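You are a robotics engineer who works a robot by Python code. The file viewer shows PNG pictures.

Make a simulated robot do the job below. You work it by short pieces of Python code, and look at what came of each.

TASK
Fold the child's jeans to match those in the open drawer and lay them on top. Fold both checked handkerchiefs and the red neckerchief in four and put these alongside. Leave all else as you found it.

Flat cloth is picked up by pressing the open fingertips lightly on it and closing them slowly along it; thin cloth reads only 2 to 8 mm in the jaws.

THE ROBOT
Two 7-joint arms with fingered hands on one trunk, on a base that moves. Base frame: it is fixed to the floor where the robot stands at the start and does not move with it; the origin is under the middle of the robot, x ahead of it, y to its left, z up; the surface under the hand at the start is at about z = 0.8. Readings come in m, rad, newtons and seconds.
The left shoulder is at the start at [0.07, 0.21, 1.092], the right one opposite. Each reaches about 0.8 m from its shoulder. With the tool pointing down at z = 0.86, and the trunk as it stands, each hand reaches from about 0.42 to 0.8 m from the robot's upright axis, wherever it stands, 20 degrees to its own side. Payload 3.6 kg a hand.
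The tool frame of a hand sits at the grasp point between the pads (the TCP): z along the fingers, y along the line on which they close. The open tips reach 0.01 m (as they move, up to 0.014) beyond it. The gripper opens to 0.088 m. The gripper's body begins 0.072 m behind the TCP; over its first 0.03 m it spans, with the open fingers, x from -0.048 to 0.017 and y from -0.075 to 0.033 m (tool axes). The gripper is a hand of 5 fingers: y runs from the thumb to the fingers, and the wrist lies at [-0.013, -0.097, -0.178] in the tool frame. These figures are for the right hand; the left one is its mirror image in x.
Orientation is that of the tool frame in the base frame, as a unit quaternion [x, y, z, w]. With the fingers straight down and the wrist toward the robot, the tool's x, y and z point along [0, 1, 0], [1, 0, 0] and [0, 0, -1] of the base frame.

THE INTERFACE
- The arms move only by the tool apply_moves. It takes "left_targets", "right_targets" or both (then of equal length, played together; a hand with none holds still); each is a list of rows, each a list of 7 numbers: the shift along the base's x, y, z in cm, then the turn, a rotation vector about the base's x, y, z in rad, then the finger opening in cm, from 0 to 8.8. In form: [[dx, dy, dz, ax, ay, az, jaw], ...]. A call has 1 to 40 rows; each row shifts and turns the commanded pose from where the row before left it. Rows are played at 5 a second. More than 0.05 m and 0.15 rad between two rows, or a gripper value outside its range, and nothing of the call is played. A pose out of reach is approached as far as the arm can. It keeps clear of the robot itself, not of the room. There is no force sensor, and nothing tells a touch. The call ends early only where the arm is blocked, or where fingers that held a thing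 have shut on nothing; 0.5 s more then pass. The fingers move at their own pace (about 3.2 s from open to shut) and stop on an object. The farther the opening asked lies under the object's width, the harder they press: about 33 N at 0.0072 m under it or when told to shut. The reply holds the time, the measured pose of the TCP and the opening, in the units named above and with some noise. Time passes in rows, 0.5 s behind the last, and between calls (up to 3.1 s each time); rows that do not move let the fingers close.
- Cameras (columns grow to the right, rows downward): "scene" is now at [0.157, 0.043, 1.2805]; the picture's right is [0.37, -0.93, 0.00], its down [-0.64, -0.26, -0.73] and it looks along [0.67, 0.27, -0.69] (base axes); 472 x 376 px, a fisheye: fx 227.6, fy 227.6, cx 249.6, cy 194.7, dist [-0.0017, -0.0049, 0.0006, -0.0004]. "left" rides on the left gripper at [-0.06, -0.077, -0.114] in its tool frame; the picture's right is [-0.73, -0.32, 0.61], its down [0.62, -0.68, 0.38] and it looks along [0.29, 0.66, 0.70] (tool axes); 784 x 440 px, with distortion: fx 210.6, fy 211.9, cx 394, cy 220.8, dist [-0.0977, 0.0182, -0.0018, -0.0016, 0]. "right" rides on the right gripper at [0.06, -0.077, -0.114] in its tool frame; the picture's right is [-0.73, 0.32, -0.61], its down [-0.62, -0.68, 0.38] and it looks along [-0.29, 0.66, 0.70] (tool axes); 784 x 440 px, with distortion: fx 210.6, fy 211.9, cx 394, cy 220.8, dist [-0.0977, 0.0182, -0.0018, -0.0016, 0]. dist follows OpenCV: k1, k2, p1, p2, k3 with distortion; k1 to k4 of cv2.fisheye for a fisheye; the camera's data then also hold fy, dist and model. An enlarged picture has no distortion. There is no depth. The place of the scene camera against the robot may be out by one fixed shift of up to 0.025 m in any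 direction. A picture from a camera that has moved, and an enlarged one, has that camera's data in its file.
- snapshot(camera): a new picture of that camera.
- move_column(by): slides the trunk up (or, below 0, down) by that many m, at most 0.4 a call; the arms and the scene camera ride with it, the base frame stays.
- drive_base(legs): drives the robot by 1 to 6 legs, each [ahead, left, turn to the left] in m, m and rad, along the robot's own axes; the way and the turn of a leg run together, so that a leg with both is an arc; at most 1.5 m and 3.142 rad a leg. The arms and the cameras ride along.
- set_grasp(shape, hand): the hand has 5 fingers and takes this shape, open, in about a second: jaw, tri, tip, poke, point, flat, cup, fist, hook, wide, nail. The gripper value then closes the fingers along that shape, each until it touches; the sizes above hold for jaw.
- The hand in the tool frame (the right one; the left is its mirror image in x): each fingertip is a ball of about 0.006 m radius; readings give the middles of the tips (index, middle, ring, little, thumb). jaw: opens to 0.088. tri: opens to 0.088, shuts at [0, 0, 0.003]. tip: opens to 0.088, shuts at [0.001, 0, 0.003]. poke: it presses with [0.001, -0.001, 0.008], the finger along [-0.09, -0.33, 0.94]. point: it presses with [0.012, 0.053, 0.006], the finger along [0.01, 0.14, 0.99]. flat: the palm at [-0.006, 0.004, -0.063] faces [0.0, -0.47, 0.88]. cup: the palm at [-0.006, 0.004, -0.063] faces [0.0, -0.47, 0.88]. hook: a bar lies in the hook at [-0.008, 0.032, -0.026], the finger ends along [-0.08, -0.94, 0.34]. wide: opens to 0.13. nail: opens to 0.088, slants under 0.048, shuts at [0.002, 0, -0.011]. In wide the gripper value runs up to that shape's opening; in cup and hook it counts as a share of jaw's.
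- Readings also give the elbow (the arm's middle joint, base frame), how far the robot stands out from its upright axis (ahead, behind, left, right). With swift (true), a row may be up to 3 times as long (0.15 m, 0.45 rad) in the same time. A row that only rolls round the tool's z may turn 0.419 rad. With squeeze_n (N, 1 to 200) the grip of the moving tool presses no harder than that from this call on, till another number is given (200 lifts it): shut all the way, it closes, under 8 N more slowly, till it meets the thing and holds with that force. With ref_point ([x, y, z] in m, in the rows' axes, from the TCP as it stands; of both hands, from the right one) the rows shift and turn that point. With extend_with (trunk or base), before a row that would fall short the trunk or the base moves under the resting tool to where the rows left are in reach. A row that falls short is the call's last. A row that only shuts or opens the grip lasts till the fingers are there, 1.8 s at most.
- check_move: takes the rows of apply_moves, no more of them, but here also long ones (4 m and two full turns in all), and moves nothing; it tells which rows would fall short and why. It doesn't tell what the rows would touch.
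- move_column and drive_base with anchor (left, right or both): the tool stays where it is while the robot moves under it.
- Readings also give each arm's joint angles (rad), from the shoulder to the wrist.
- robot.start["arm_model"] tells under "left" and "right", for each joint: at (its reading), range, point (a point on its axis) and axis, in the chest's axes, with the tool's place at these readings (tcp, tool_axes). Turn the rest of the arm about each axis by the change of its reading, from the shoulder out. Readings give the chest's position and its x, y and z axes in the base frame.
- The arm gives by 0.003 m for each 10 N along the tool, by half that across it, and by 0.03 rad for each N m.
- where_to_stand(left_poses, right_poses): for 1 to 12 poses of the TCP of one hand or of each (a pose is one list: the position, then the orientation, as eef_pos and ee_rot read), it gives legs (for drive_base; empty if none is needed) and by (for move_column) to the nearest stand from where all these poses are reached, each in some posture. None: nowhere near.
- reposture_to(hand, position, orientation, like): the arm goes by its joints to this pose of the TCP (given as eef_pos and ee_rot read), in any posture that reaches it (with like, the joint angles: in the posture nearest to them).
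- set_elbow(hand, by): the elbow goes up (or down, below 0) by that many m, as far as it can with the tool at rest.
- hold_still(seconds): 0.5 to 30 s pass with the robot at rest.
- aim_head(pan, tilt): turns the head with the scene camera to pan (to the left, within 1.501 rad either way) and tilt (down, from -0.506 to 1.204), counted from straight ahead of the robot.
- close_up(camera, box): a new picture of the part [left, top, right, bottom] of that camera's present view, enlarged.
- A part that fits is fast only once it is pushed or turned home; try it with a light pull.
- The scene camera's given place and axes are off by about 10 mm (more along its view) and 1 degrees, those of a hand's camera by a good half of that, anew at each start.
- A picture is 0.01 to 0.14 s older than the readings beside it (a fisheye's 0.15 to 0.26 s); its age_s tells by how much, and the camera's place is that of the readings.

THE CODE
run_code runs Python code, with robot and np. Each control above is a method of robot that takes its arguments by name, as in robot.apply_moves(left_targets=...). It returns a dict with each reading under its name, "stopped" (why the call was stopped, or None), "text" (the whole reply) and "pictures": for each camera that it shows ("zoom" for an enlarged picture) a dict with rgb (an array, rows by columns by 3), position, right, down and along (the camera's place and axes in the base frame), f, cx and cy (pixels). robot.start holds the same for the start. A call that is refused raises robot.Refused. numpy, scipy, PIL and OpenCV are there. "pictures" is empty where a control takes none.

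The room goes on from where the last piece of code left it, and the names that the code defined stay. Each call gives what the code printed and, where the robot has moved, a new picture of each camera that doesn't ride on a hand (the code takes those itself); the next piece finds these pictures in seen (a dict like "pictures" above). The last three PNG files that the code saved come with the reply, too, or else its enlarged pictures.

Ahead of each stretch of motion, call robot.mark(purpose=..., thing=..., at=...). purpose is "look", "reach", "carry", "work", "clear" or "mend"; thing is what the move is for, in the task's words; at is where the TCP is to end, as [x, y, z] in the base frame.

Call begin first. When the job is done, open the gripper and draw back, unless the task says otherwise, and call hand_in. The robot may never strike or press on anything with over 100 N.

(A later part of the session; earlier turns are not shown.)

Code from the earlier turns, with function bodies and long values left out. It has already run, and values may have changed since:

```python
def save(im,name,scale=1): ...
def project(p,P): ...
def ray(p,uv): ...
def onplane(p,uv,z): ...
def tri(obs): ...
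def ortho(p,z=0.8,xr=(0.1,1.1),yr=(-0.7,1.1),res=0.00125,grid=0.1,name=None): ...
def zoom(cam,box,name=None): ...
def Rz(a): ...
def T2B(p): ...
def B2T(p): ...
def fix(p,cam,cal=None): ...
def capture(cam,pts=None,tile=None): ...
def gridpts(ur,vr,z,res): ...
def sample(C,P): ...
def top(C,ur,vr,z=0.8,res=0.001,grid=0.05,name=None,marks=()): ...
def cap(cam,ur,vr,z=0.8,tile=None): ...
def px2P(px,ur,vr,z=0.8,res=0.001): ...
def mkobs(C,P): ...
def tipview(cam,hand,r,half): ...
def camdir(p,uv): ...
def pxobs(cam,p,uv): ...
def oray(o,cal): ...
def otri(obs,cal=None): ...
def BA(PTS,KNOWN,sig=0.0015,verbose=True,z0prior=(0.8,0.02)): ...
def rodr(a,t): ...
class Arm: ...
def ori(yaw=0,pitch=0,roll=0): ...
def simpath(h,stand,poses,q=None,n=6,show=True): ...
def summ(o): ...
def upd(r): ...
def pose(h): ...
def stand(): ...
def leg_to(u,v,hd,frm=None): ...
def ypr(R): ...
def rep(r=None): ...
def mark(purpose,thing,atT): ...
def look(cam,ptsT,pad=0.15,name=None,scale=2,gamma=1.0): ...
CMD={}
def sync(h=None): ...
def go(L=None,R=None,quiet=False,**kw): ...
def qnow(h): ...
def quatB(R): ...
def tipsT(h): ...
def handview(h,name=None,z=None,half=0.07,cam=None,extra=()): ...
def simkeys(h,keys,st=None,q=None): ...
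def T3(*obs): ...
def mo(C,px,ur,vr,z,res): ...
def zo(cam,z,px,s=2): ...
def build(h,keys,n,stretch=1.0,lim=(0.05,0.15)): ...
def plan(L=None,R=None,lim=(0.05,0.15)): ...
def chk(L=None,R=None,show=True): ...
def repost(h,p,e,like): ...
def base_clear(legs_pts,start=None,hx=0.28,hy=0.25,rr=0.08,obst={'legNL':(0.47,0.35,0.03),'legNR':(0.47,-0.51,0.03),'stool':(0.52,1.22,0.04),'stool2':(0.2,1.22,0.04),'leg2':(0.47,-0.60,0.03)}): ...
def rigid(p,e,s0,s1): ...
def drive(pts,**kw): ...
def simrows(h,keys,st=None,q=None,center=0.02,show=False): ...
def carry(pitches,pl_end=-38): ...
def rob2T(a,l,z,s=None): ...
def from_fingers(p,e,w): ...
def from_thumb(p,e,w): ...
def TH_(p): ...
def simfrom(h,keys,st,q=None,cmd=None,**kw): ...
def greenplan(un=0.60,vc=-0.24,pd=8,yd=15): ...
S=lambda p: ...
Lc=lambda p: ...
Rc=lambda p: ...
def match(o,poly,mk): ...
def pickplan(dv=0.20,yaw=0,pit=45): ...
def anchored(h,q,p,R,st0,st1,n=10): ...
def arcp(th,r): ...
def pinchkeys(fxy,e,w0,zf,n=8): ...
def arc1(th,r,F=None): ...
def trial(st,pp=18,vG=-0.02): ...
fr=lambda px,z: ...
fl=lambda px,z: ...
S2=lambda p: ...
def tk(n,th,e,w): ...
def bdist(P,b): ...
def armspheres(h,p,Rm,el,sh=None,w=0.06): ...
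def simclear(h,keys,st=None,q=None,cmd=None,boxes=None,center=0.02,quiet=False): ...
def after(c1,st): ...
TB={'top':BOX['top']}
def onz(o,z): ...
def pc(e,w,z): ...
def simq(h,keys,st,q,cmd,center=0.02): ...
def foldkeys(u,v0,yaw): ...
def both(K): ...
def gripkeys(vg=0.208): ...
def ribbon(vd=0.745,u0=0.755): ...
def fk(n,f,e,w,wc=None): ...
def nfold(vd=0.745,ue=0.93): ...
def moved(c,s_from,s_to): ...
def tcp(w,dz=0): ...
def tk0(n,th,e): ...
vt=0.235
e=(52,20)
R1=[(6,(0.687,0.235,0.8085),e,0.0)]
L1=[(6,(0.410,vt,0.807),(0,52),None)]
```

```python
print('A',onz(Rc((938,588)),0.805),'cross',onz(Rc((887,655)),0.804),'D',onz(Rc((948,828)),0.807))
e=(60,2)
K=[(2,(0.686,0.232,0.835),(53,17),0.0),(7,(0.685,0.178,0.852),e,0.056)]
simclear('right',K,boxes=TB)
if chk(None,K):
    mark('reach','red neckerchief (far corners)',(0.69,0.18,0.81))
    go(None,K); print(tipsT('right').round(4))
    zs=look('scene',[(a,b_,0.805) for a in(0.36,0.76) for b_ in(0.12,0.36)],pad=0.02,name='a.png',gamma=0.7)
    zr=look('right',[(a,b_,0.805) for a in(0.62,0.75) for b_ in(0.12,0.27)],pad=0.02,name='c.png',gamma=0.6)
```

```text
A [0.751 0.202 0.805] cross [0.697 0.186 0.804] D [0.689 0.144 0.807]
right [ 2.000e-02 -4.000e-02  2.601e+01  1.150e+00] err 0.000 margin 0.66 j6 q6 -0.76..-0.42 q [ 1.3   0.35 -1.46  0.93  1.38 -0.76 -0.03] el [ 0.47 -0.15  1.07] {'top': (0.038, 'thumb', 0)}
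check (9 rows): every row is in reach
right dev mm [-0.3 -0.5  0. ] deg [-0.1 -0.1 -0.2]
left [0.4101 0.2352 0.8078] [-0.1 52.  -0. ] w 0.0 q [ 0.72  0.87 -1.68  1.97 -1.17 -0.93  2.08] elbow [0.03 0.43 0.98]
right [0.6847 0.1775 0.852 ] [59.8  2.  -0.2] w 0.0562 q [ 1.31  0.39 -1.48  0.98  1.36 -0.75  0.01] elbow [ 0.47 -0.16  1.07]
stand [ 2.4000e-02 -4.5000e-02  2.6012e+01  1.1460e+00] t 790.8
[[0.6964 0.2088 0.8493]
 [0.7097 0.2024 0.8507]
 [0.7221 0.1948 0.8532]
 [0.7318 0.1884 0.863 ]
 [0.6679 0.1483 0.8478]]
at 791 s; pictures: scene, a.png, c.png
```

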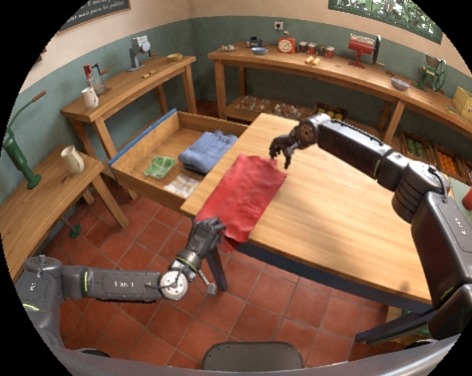

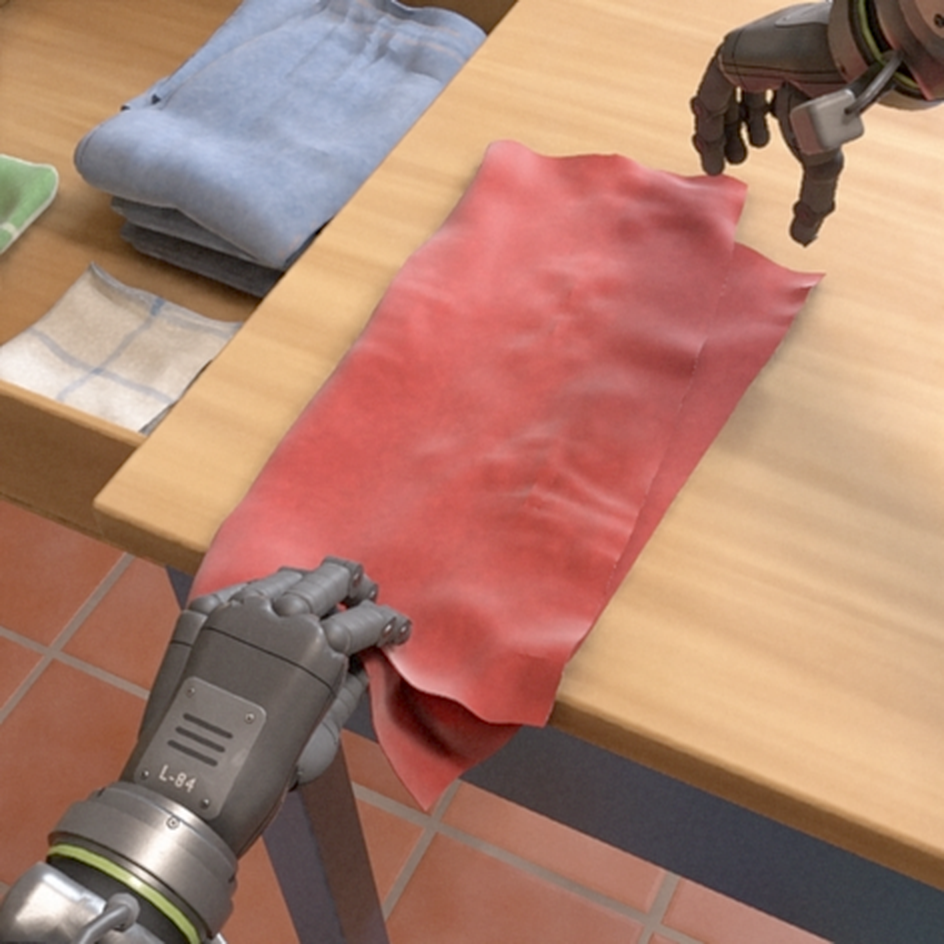

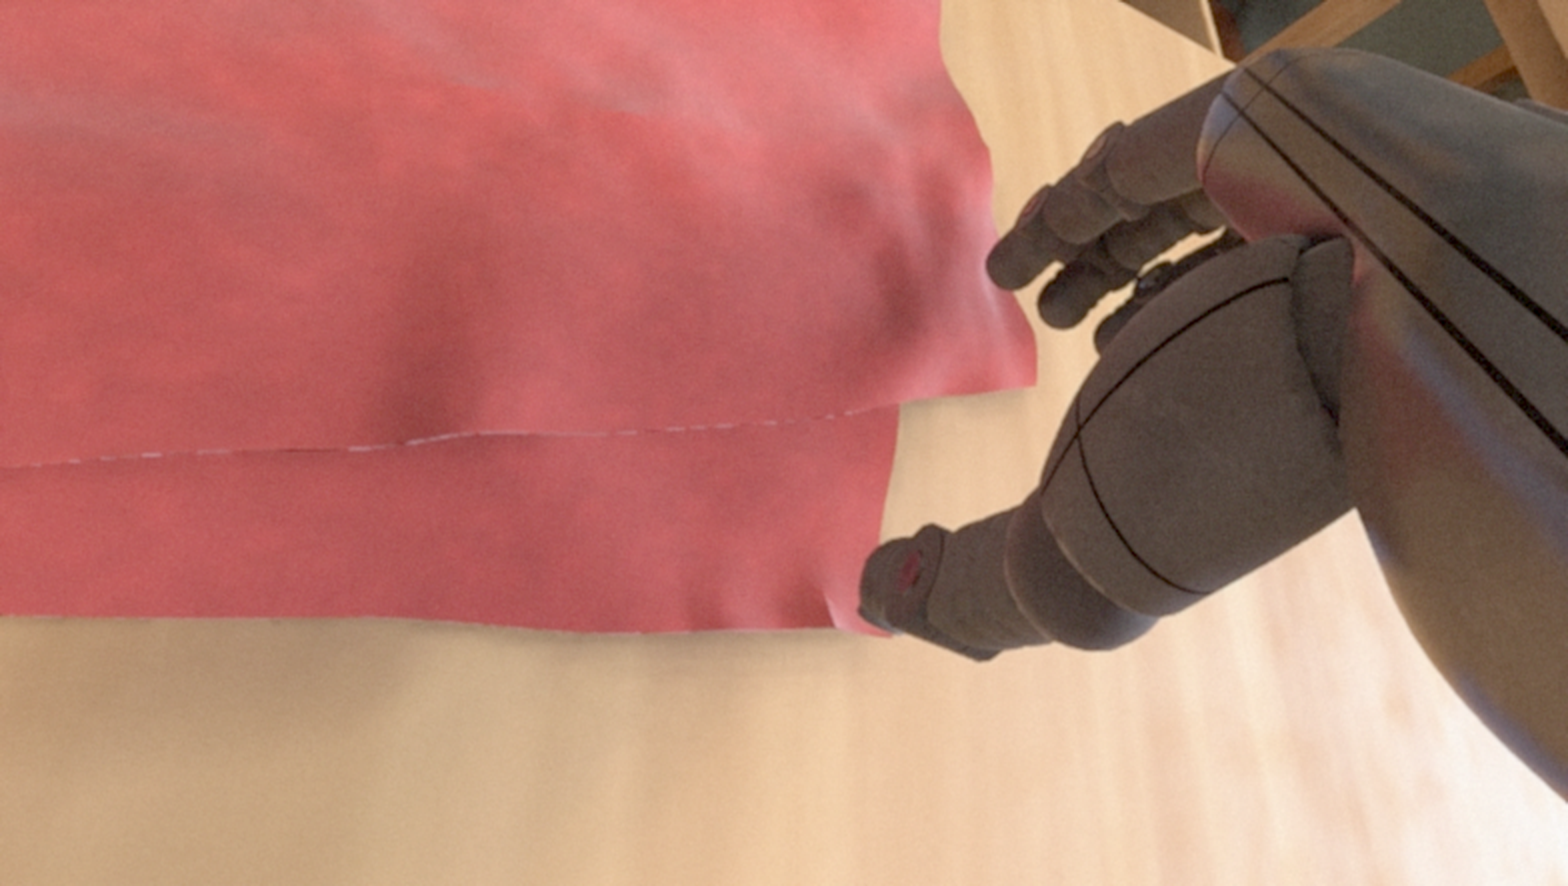

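```python
print('A',T3(S((747,186)),Rc((1036,385))),onz(Rc((1036,385)),0.805))
print('cross',T3(S((735,240)),Rc((899,404))),onz(Rc((899,404)),0.803))
print('D',T3(S((824,273)),Rc((892,636))),onz(Rc((892,636)),0.804))
for p in [(1030,330),(990,200),(985,148),(940,30)]: print('T far hem',onz(Rc(p),0.805))
for p in [(885,520),(700,632),(400,617),(50,615)]: print('Bo',onz(Rc(p),0.802))
for p in [(700,428),(400,443),(50,463)]: print('T open',onz(Rc(p),0.804))
print('spine far',onz(S((495,142)),0.812))
```

```text
A (array([0.739, 0.202, 0.801]), array([1.1, 1.1])) [0.736 0.201 0.805]
cross (array([0.694, 0.191, 0.804]), array([0.9, 0.9])) [0.694 0.192 0.803]
D (array([0.692, 0.143, 0.801]), array([0.4, 0.4])) [0.69  0.143 0.804]
T far hem [0.736 0.217 0.805]
T far hem [0.727 0.257 0.805]
T far hem [0.727 0.275 0.805]
T far hem [0.713 0.316 0.805]
Bo [0.69  0.166 0.802]
Bo [0.652 0.146 0.802]
Bo [0.607 0.152 0.802]
Bo [0.572 0.154 0.802]
T open [0.648 0.183 0.804]
T open [0.602 0.177 0.804]
T open [0.567 0.172 0.804]
spine far [0.702 0.332 0.812]
at 791 s; pictures: none, as the robot has not moved
```

```python
def twopt(n,th,f,z,pt=0.5):
    th=np.array(th); f=np.array(f); dv=f-th; yw=np.degrees(np.arctan2(dv[1],dv[0])); m=(th+f)/2
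    return (n,(m[0],m[1],z),(float(yw),pt),float(np.linalg.norm(dv)-0.012))
K=[twopt(4,(0.670,0.152),(0.7245,0.223),0.825),twopt(3,(0.670,0.152),(0.7245,0.223),0.8075),twopt(6,(0.679,0.1515),(0.721,0.199),0.808)]
K2=[twopt(6,(0.688,0.151),(0.717,0.175),0.8085)]
print(K,K2)
simclear('right',K+K2,boxes=TB)
if chk(None,K+K2):
    mark('mend','red neckerchief (align the layers)',K2[-1][1])
    go(None,K,squeeze_n=10); print(tipsT('right').round(4))
    zs=look('scene',[(a,b_,0.805) for a in(0.36,0.76) for b_ in(0.12,0.36)],pad=0.02,name='a.png',gamma=0.7)
    zr=look('right',[(a,b_,0.805) for a in(0.62,0.75) for b_ in(0.12,0.27)],pad=0.02,name='c.png',gamma=0.6)
```

```text
[(4, (np.float64(0.69725), np.float64(0.1875), 0.825), (52.489952684632456, 0.5), 0.07750558641783205), (3, (np.float64(0.69725), np.float64(0.1875), 0.8075), (52.489952684632456, 0.5), 0.07750558641783205), (6, (np.float64(0.7), np.float64(0.17525000000000002), 0.808), (48.51654749633551, 0.5), 0.05140544140686977)] [(6, (np.float64(0.7024999999999999), np.float64(0.16299999999999998), 0.8085), (39.61068824002656, 0.5), 0.025643060449437437)]
right [ 2.000e-02 -4.000e-02  2.601e+01  1.150e+00] err 0.000 margin 0.61 j2 q6 -0.75..-0.69 q [ 1.27  0.3  -1.55  0.86  1.09 -0.73  0.5 ] el [ 0.46 -0.14  1.06] {'top': (0.026, 'little', 8)}
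check (19 rows): every row is in reach
right dev mm [-0.2  0.1  2.3] deg [ 0.1  0.  -0. ]
left [0.4098 0.2352 0.808 ] [-0.1 52.1 -0. ] w 0.0 q [ 0.72  0.87 -1.68  1.97 -1.17 -0.93  2.08] elbow [0.03 0.43 0.98]
right [0.6998 0.1753 0.8103] [48.5  0.6  0.1] w 0.0346 q [ 1.29  0.3  -1.57  0.83  1.27 -0.68  0.24] elbow [ 0.47 -0.13  1.06]
stand [ 2.4000e-02 -4.5000e-02  2.6012e+01  1.1460e+00] t 794.0
[[0.7122 0.1967 0.8057]
 [0.7229 0.1879 0.8079]
 [0.7317 0.1771 0.8104]
 [0.7422 0.1692 0.8205]
 [0.6865 0.1612 0.8086]]
at 794 s; pictures: scene, a.png, c.png
```

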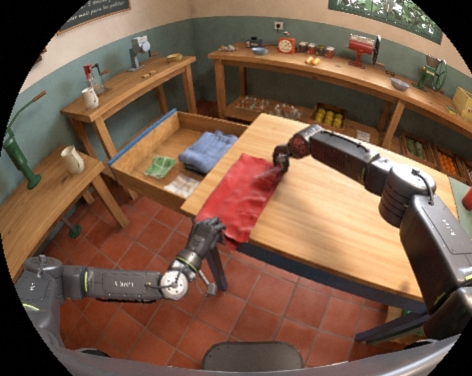

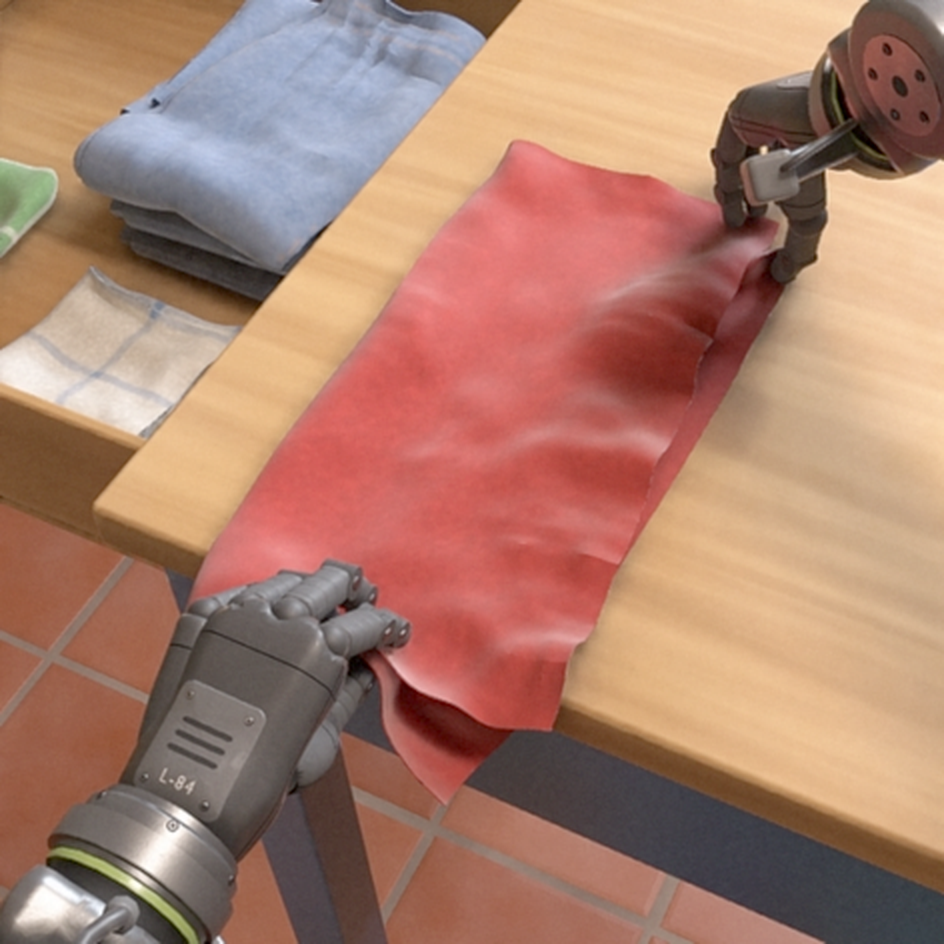

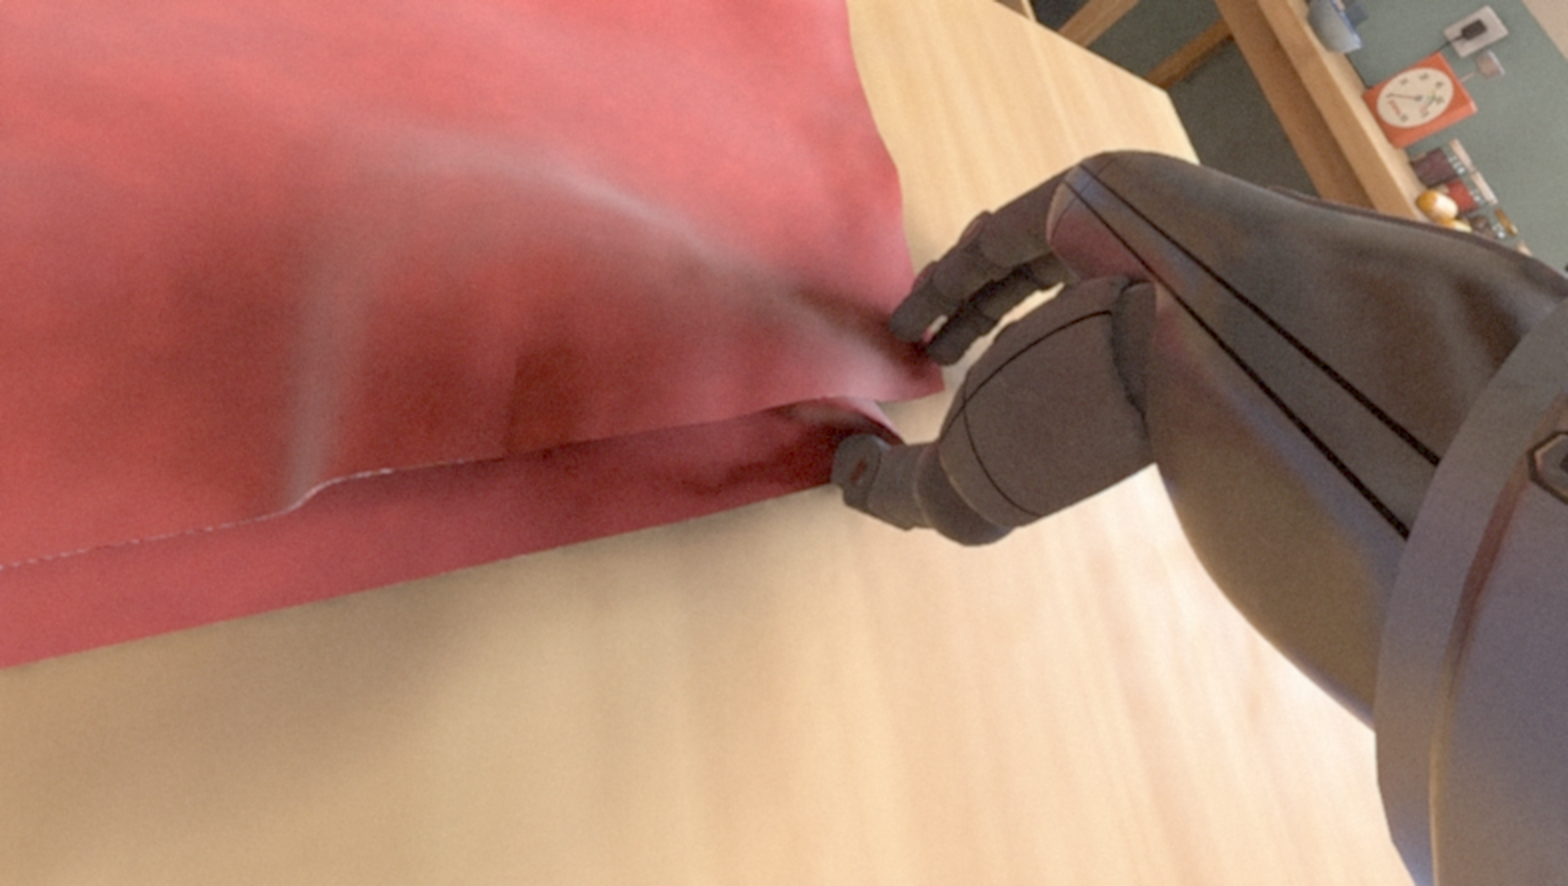

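```python
print('spine far',onz(S((517,140)),0.812),'mid',onz(S((400,285)),0.808),onz(S((300,420)),0.808))
print('A',onz(Rc((944,390)),0.804),'far hem kink',onz(S((650,175)),0.806))
for p in [(830,482),(500,560),(200,620)]: print('Bo',onz(Rc(p),0.802))
for p in [(830,398),(500,458),(300,500),(100,545)]: print('T open',onz(Rc(p),0.804),onz(Rc(p),0.815))
zr=look('right',[(a,b_,0.805) for a in(0.66,0.74) for b_ in(0.14,0.22)],pad=0.02,name='c.png',gamma=0.5)
zs=look('scene',[(a,b_,0.805) for a in(0.58,0.75) for b_ in(0.13,0.25)],pad=0.02,name='a.png',gamma=0.6)
zl=look('left',[(a,b_,c) for a in(0.37,0.43) for b_ in(0.14,0.24) for c in (0.74,0.82)],pad=0.02,name='b.png',gamma=0.6)
```

```text
spine far [0.712 0.323 0.812] mid [0.591 0.327 0.808] [0.495 0.325 0.808]
A [0.719 0.177 0.804] far hem kink [0.722 0.25  0.806]
Bo [0.678 0.16  0.802]
Bo [0.617 0.16  0.802]
Bo [0.587 0.161 0.802]
T open [0.681 0.179 0.804] [0.675 0.177 0.815]
T open [0.617 0.176 0.804] [0.616 0.174 0.815]
T open [0.595 0.174 0.804] [0.596 0.172 0.815]
T open [0.579 0.172 0.804] [0.582 0.17  0.815]
at 794 s; pictures: c.png, a.png, b.png
```

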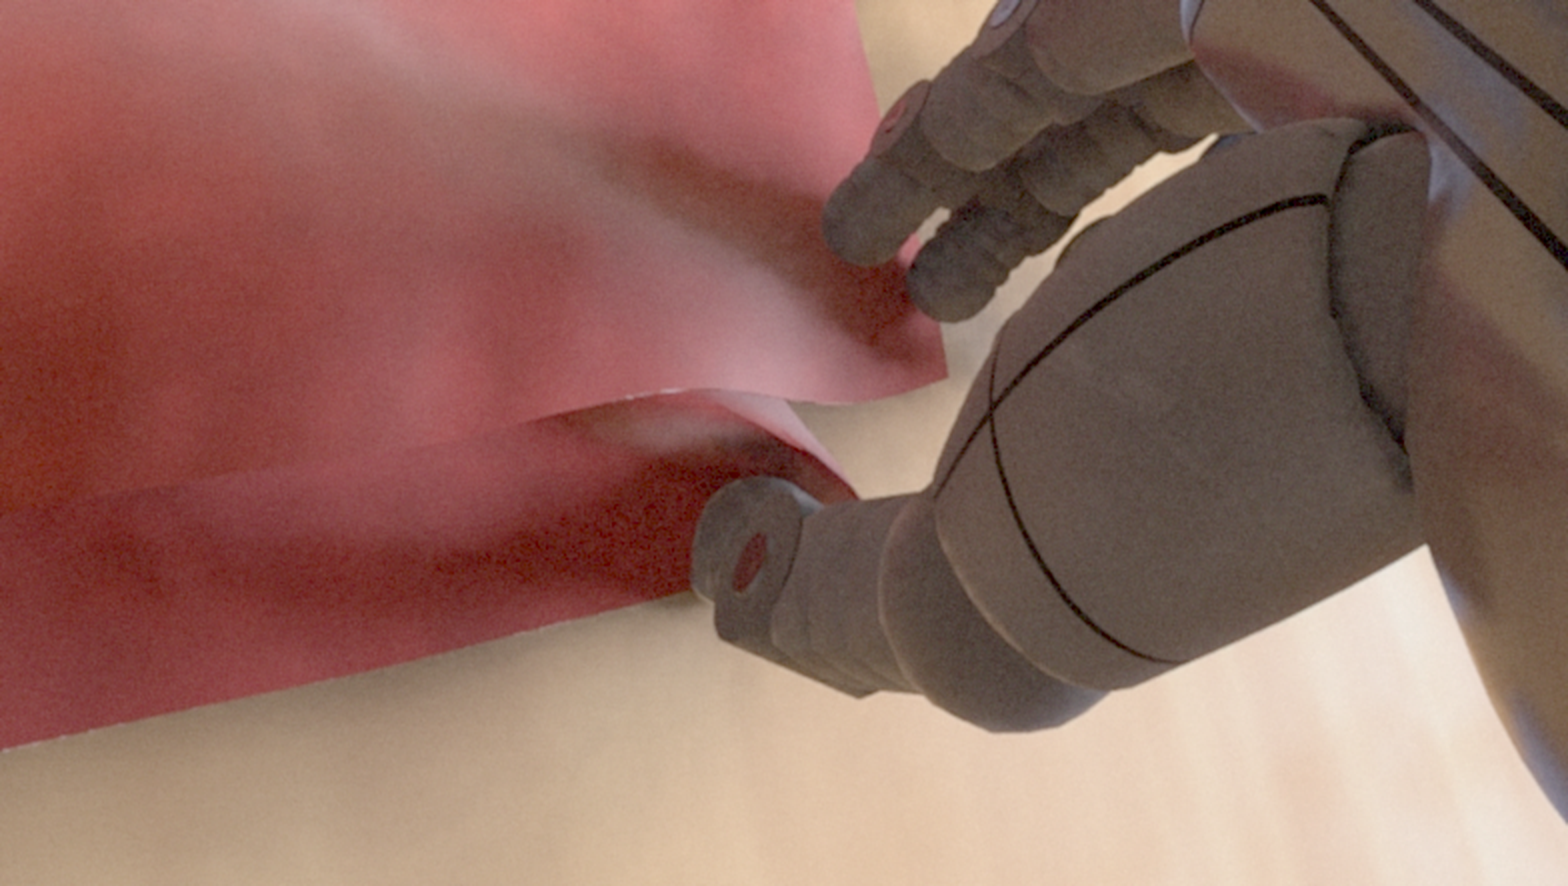

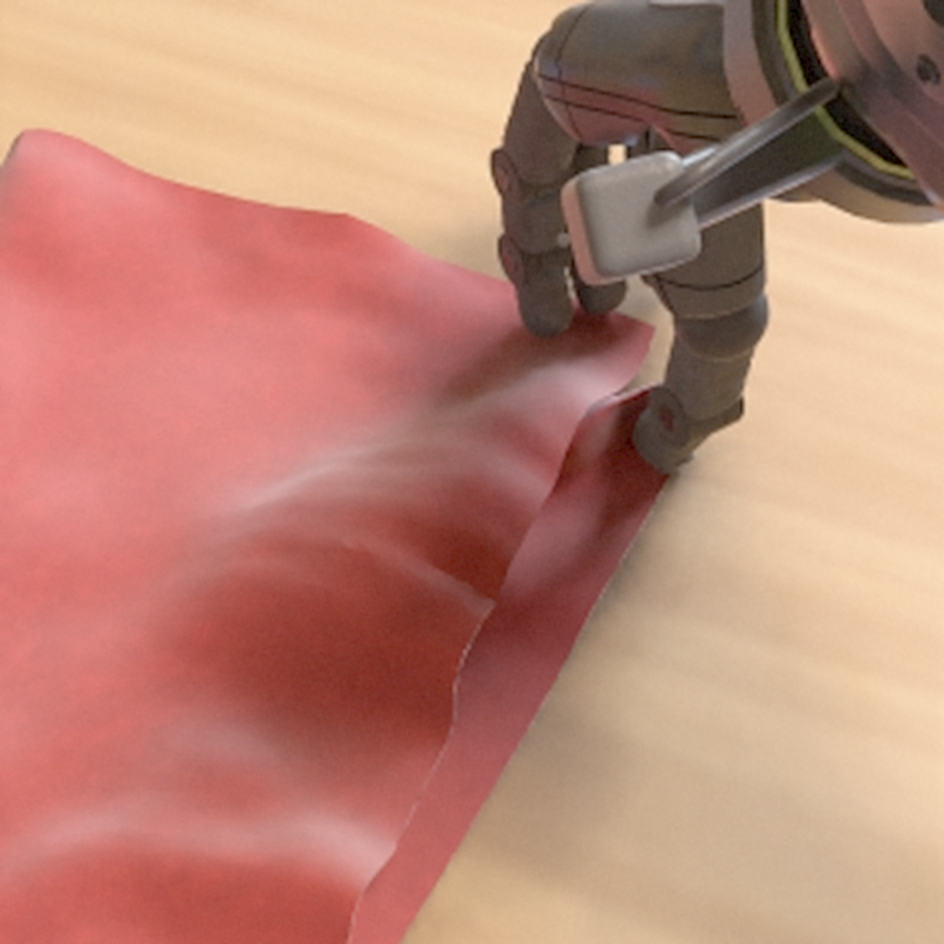

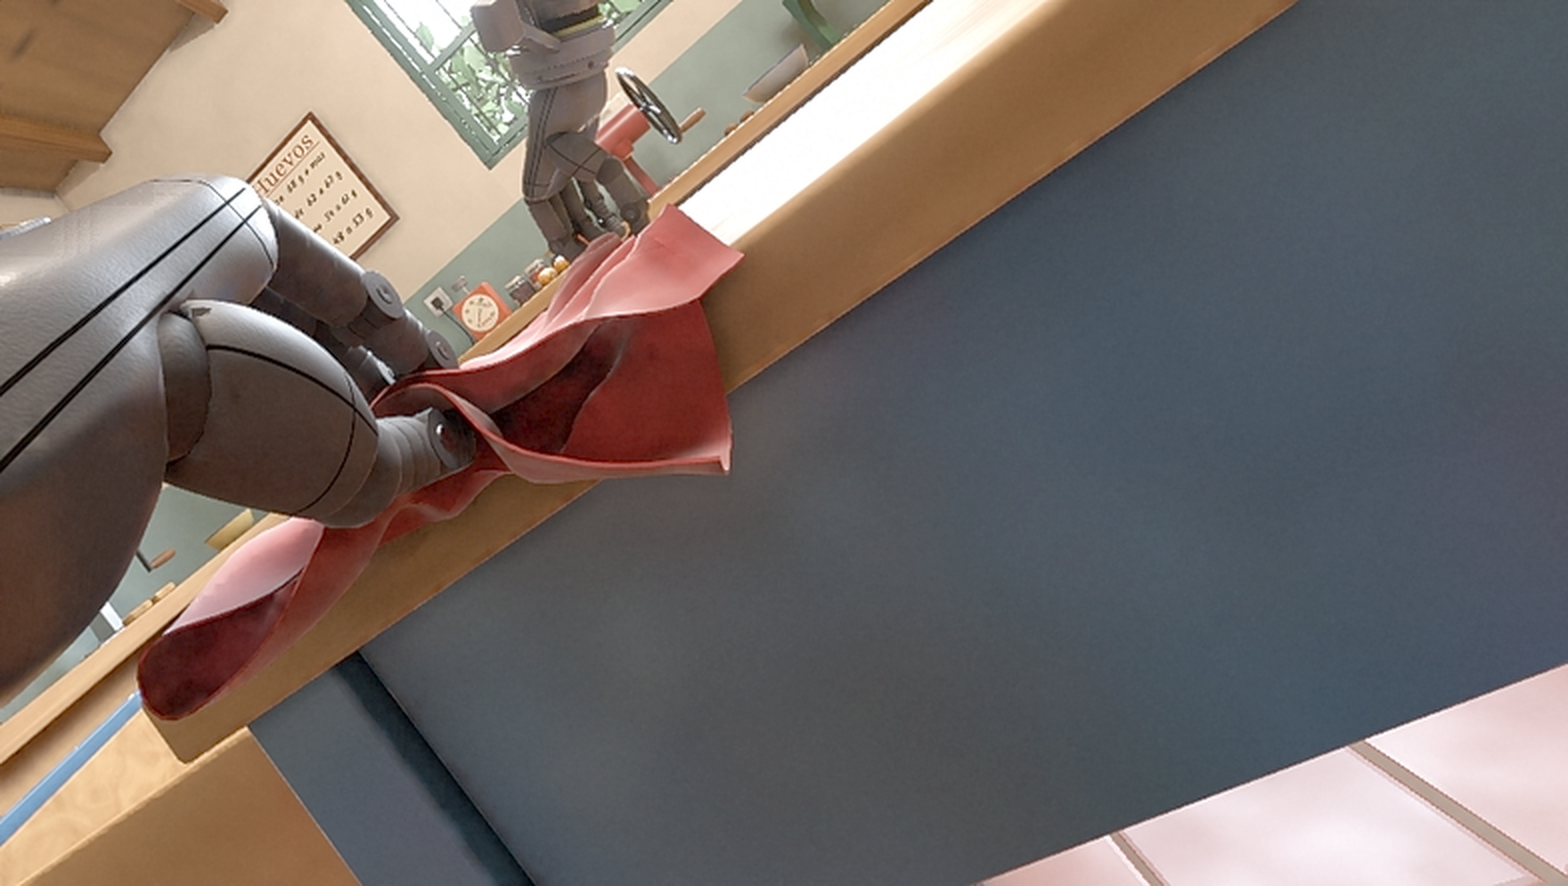

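```python
CMD['right'][2]=0.035
K=[(6,(0.7045,0.1600,0.8085),(25,0.5),0.035)]
if chk(None,K):
    go(None,K); print(tipsT('right').round(4))
    zs=look('scene',[(a,b_,0.805) for a in(0.36,0.76) for b_ in(0.12,0.36)],pad=0.02,name='a.png',gamma=0.7)
    zr=look('right',[(a,b_,0.805) for a in(0.62,0.75) for b_ in(0.12,0.24)],pad=0.02,name='c.png',gamma=0.55)
```

```text
check (6 rows): every row is in reach
right dev mm [-0.5  0.1  2.2] deg [ 0.1 -0.  -0.1]
left [0.4099 0.2353 0.8079] [-0.1 52.1 -0. ] w 0.0 q [ 0.72  0.87 -1.68  1.97 -1.17 -0.93  2.08] elbow [0.03 0.43 0.98]
right [0.704  0.1601 0.8107] [24.9  0.6  0.1] w 0.0343 q [ 1.3   0.31 -1.62  0.95  0.9  -0.85  0.94] elbow [ 0.47 -0.13  1.07]
stand [ 2.4000e-02 -4.5000e-02  2.6012e+01  1.1460e+00] t 795.9
[[0.7228 0.1749 0.8081]
 [0.7283 0.1617 0.8089]
 [0.7356 0.1489 0.8102]
 [0.742  0.1383 0.8212]
 [0.6813 0.1502 0.8071]]
at 796 s; pictures: scene, a.png, c.png
```

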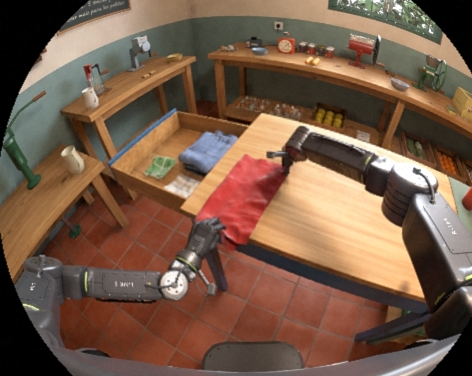

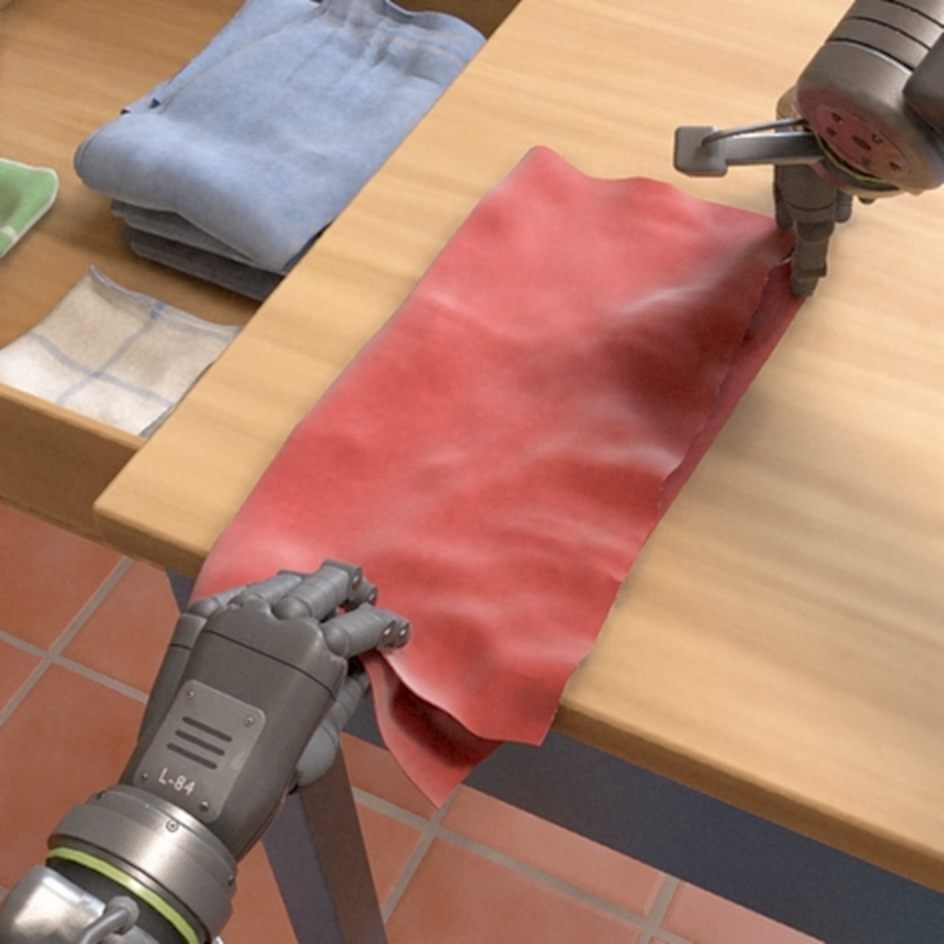

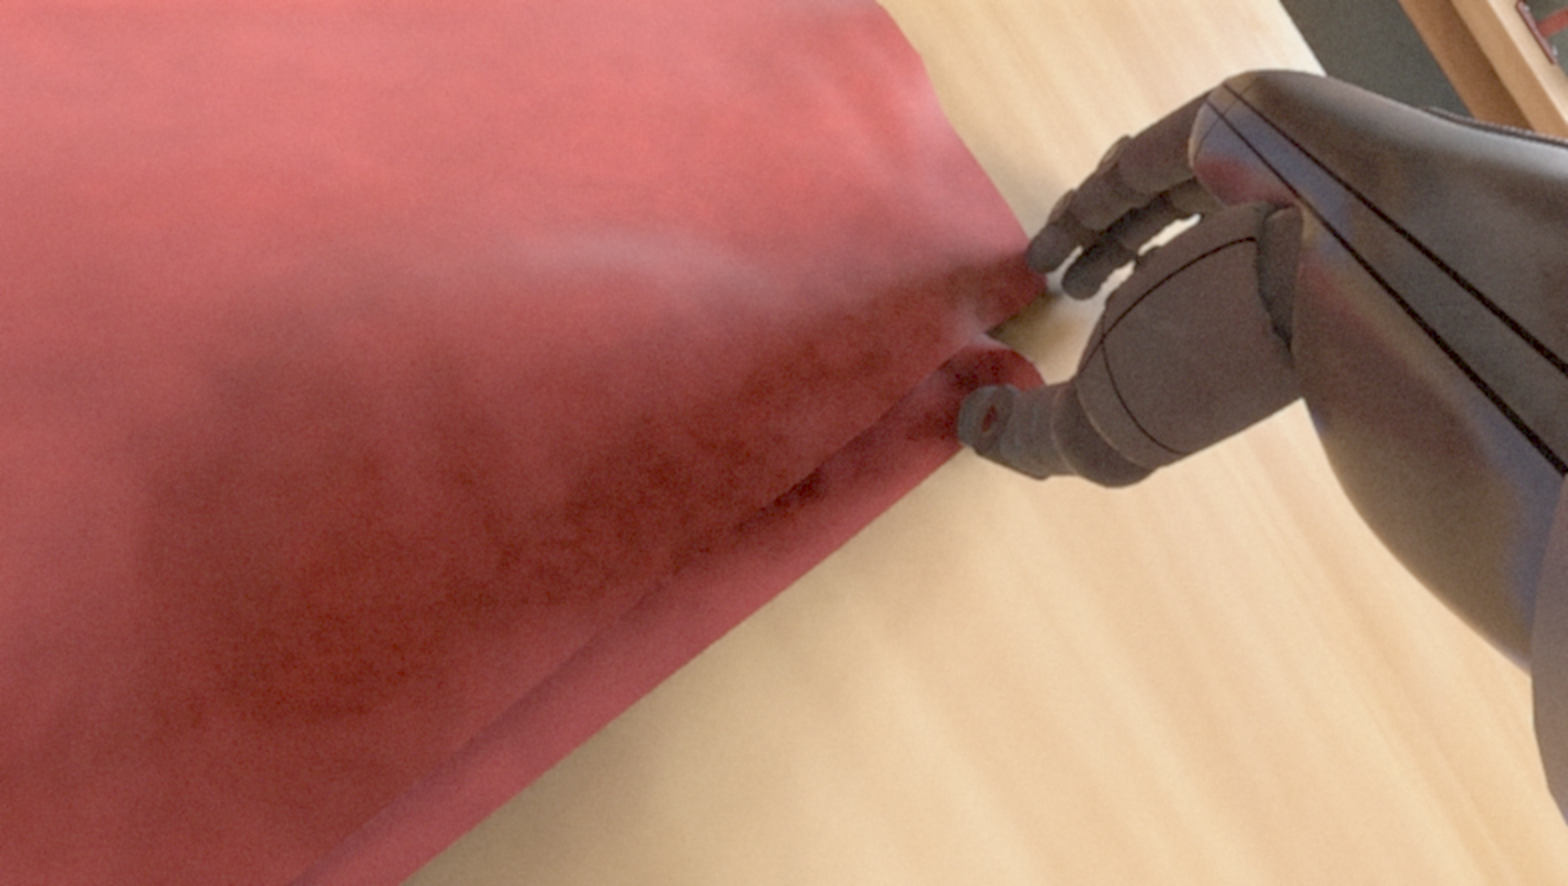

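```python
print('A',onz(Rc((1048,290)),0.804),'Bo corner',onz(Rc((1040,378)),0.808),'spine',onz(S((541,146)),0.812))
w=0.035
def tkz(n,th,e,w=0.035): return (n,np.array(th)-ori(*e)@np.array([0,-w/2-0.006,0.003]),e,w)
K=[tkz(3,(0.6815,0.1502,0.8055),(27,16)),tkz(5,(0.704,0.149,0.8055),(27,16)),tkz(2,(0.704,0.146,0.83),(30,18)),tkz(3,(0.69,0.10,0.865),(38,20))]
if chk(None,K):
    go(None,K); print(tipsT('right').round(4))
    zs=look('scene',[(a,b_,0.805) for a in(0.36,0.76) for b_ in(0.12,0.36)],pad=0.02,name='a.png',gamma=0.7)
    zr=look('right',[(a,b_,0.805) for a in(0.60,0.75) for b_ in(0.12,0.26)],pad=0.02,name='c.png',gamma=0.6)
    zl=look('left',[(a,b_,c) for a in(0.37,0.43) for b_ in(0.14,0.24) for c in (0.74,0.82)],pad=0.02,name='b.png',gamma=0.6)
```

```text
A [0.718 0.165 0.804] Bo corner [0.698 0.15  0.808] spine [0.712 0.309 0.812]
check (13 rows): every row is in reach
right dev mm [ 0.4 -0.8  0.4] deg [-0.2  0.   0.1]
left [0.4099 0.2349 0.8078] [-0.3 52.   0.1] w 0.0 q [ 0.72  0.87 -1.68  1.97 -1.17 -0.93  2.08] elbow [0.03 0.43 0.98]
right [0.707  0.1122 0.8763] [38.1 19.8 -0.1] w 0.0348 q [ 1.37  0.7  -1.69  1.47  0.5  -0.62  1.18] elbow [ 0.48 -0.25  1.09]
stand [ 2.4000e-02 -4.5000e-02  2.6012e+01  1.1460e+00] t 800.1
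[[0.7217 0.1305 0.8816]
 [0.7298 0.1188 0.8821]
 [0.7394 0.1077 0.8838]
 [0.7451 0.0966 0.8947]
 [0.6898 0.0983 0.8658]]
at 800 s; pictures: scene, a.png, c.png, b.png
```

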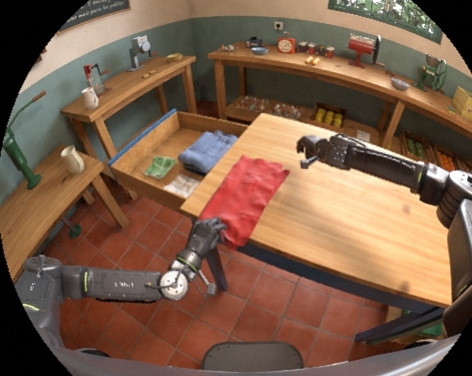

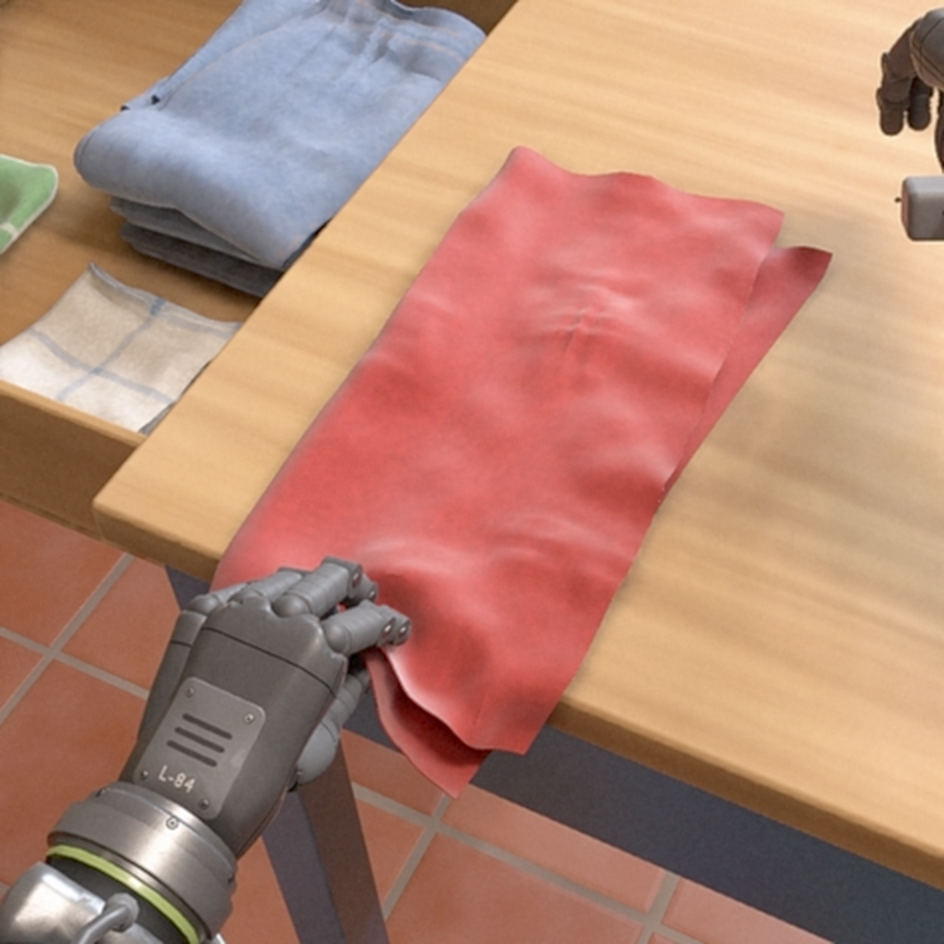

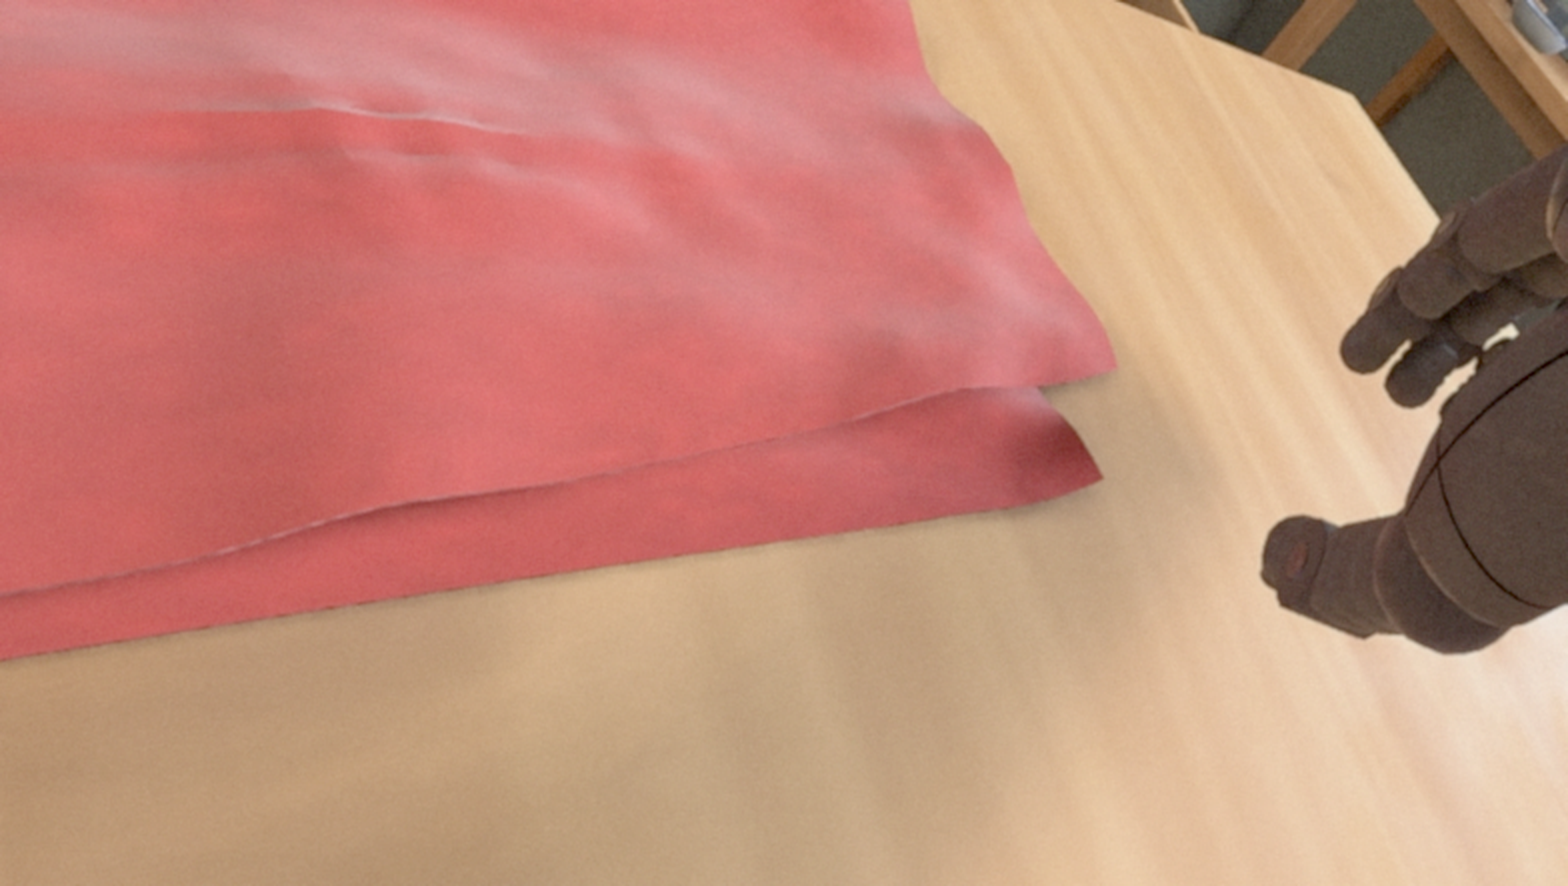

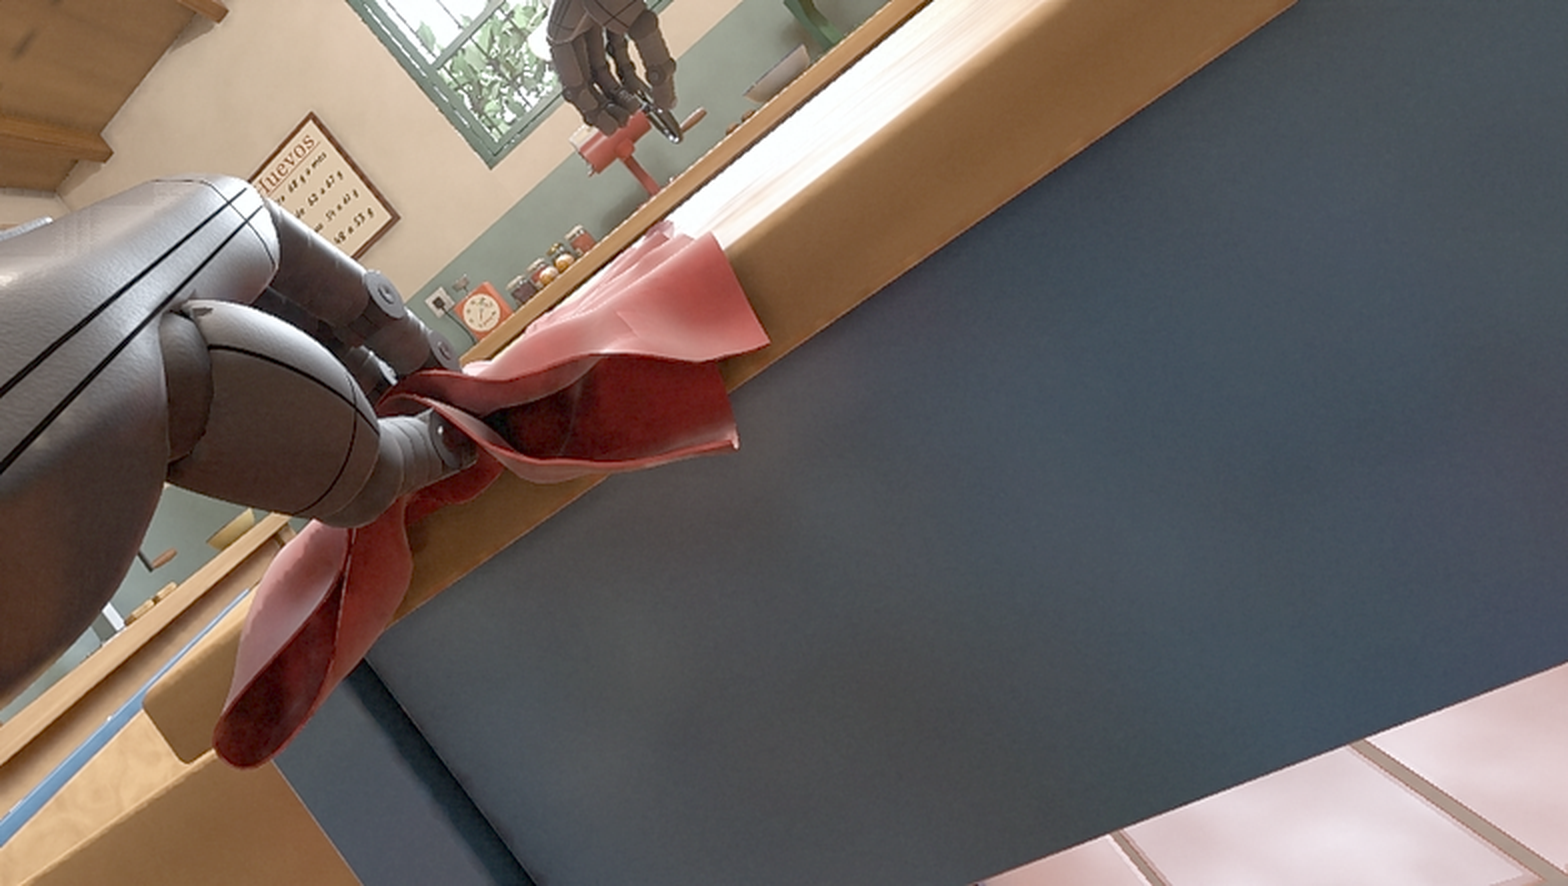

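```python
print('A',T3(S((784,212)),Rc((1117,370))),onz(Rc((1117,370)),0.806))
print('cross',T3(S((772,247)),Rc((1038,387))))
print('D',T3(S((832,254)),Rc((1103,478))),onz(Rc((1103,478)),0.806))
print('spine far',onz(S((520,147)),0.812),'spine',onz(S((400,315)),0.81),onz(S((290,460)),0.81),onz(S((225,560)),0.81))
for p in [(730,345),(670,485),(620,590),(570,680)]: print('T open',onz(S(p),0.805))
print('B',T3(S((457,798)),Lc((737,448))),'C',T3(S((525,754)),Lc((768,343))))
```

```text
A (array([0.727, 0.176, 0.802]), array([0.6, 0.6])) [0.724 0.174 0.806]
cross (array([0.702, 0.173, 0.8  ]), array([1.5, 1.5]))
D (array([0.707, 0.144, 0.802]), array([1.4, 1.4])) [0.705 0.144 0.806]
spine far [0.704 0.318 0.812] spine [0.569 0.315 0.81 ] [0.47  0.314 0.81 ] [0.413 0.31  0.81 ]
T open [0.622 0.165 0.805]
T open [0.532 0.158 0.805]
T open [0.473 0.156 0.805]
T open [0.425 0.156 0.805]
B (array([0.373, 0.182, 0.779]), array([1., 1.])) C (array([0.4  , 0.166, 0.782]), array([1.5, 1.5]))
at 800 s; pictures: none, as the robot has not moved
```

```python
for p in [(1000,510),(850,532),(700,555),(500,585)]: print('Bo',onz(Rc(p),0.802))
for p in [(950,392),(850,420),(700,453),(500,492)]: print('T',onz(Rc(p),0.805))
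for p in [(1095,320),(1040,245),(1010,165)]: print('Tfar',onz(Rc(p),0.805))
th=(0.662,0.151)
def swing(n,th,r,yw,z,pt=-1.0):
    f=np.array(th)+r*np.array([np.cos(np.radians(yw)),np.sin(np.radians(yw))]); k=twopt(n,th,f,z,pt); print(np.round(f,3)); return k
K=[swing(5,th,0.072,42,0.828),swing(3,th,0.072,42,0.8075),swing(7,(0.658,0.150),0.072,15,0.8075)]
simclear('right',K,boxes=TB); chk(None,K)
```

```text
Bo [0.681 0.144 0.802]
Bo [0.653 0.147 0.802]
Bo [0.632 0.15  0.802]
Bo [0.611 0.152 0.802]
T [0.679 0.174 0.805]
T [0.658 0.17  0.805]
T [0.634 0.167 0.805]
T [0.612 0.166 0.805]
Tfar [0.726 0.192 0.805]
Tfar [0.719 0.22  0.805]
Tfar [0.722 0.252 0.805]
[0.716 0.199]
[0.716 0.199]
[0.728 0.169]
right [ 2.000e-02 -4.000e-02  2.601e+01  1.150e+00] err 0.000 margin 0.52 j6 q6 -0.90..-0.61 q [ 1.39  0.24 -1.83  0.92  1.   -0.9   1.2 ] el [ 0.47 -0.12  1.08] {'top': (0.025, 'little', 14)}
check (15 rows): every row is in reach
at 800 s; pictures: scene
```

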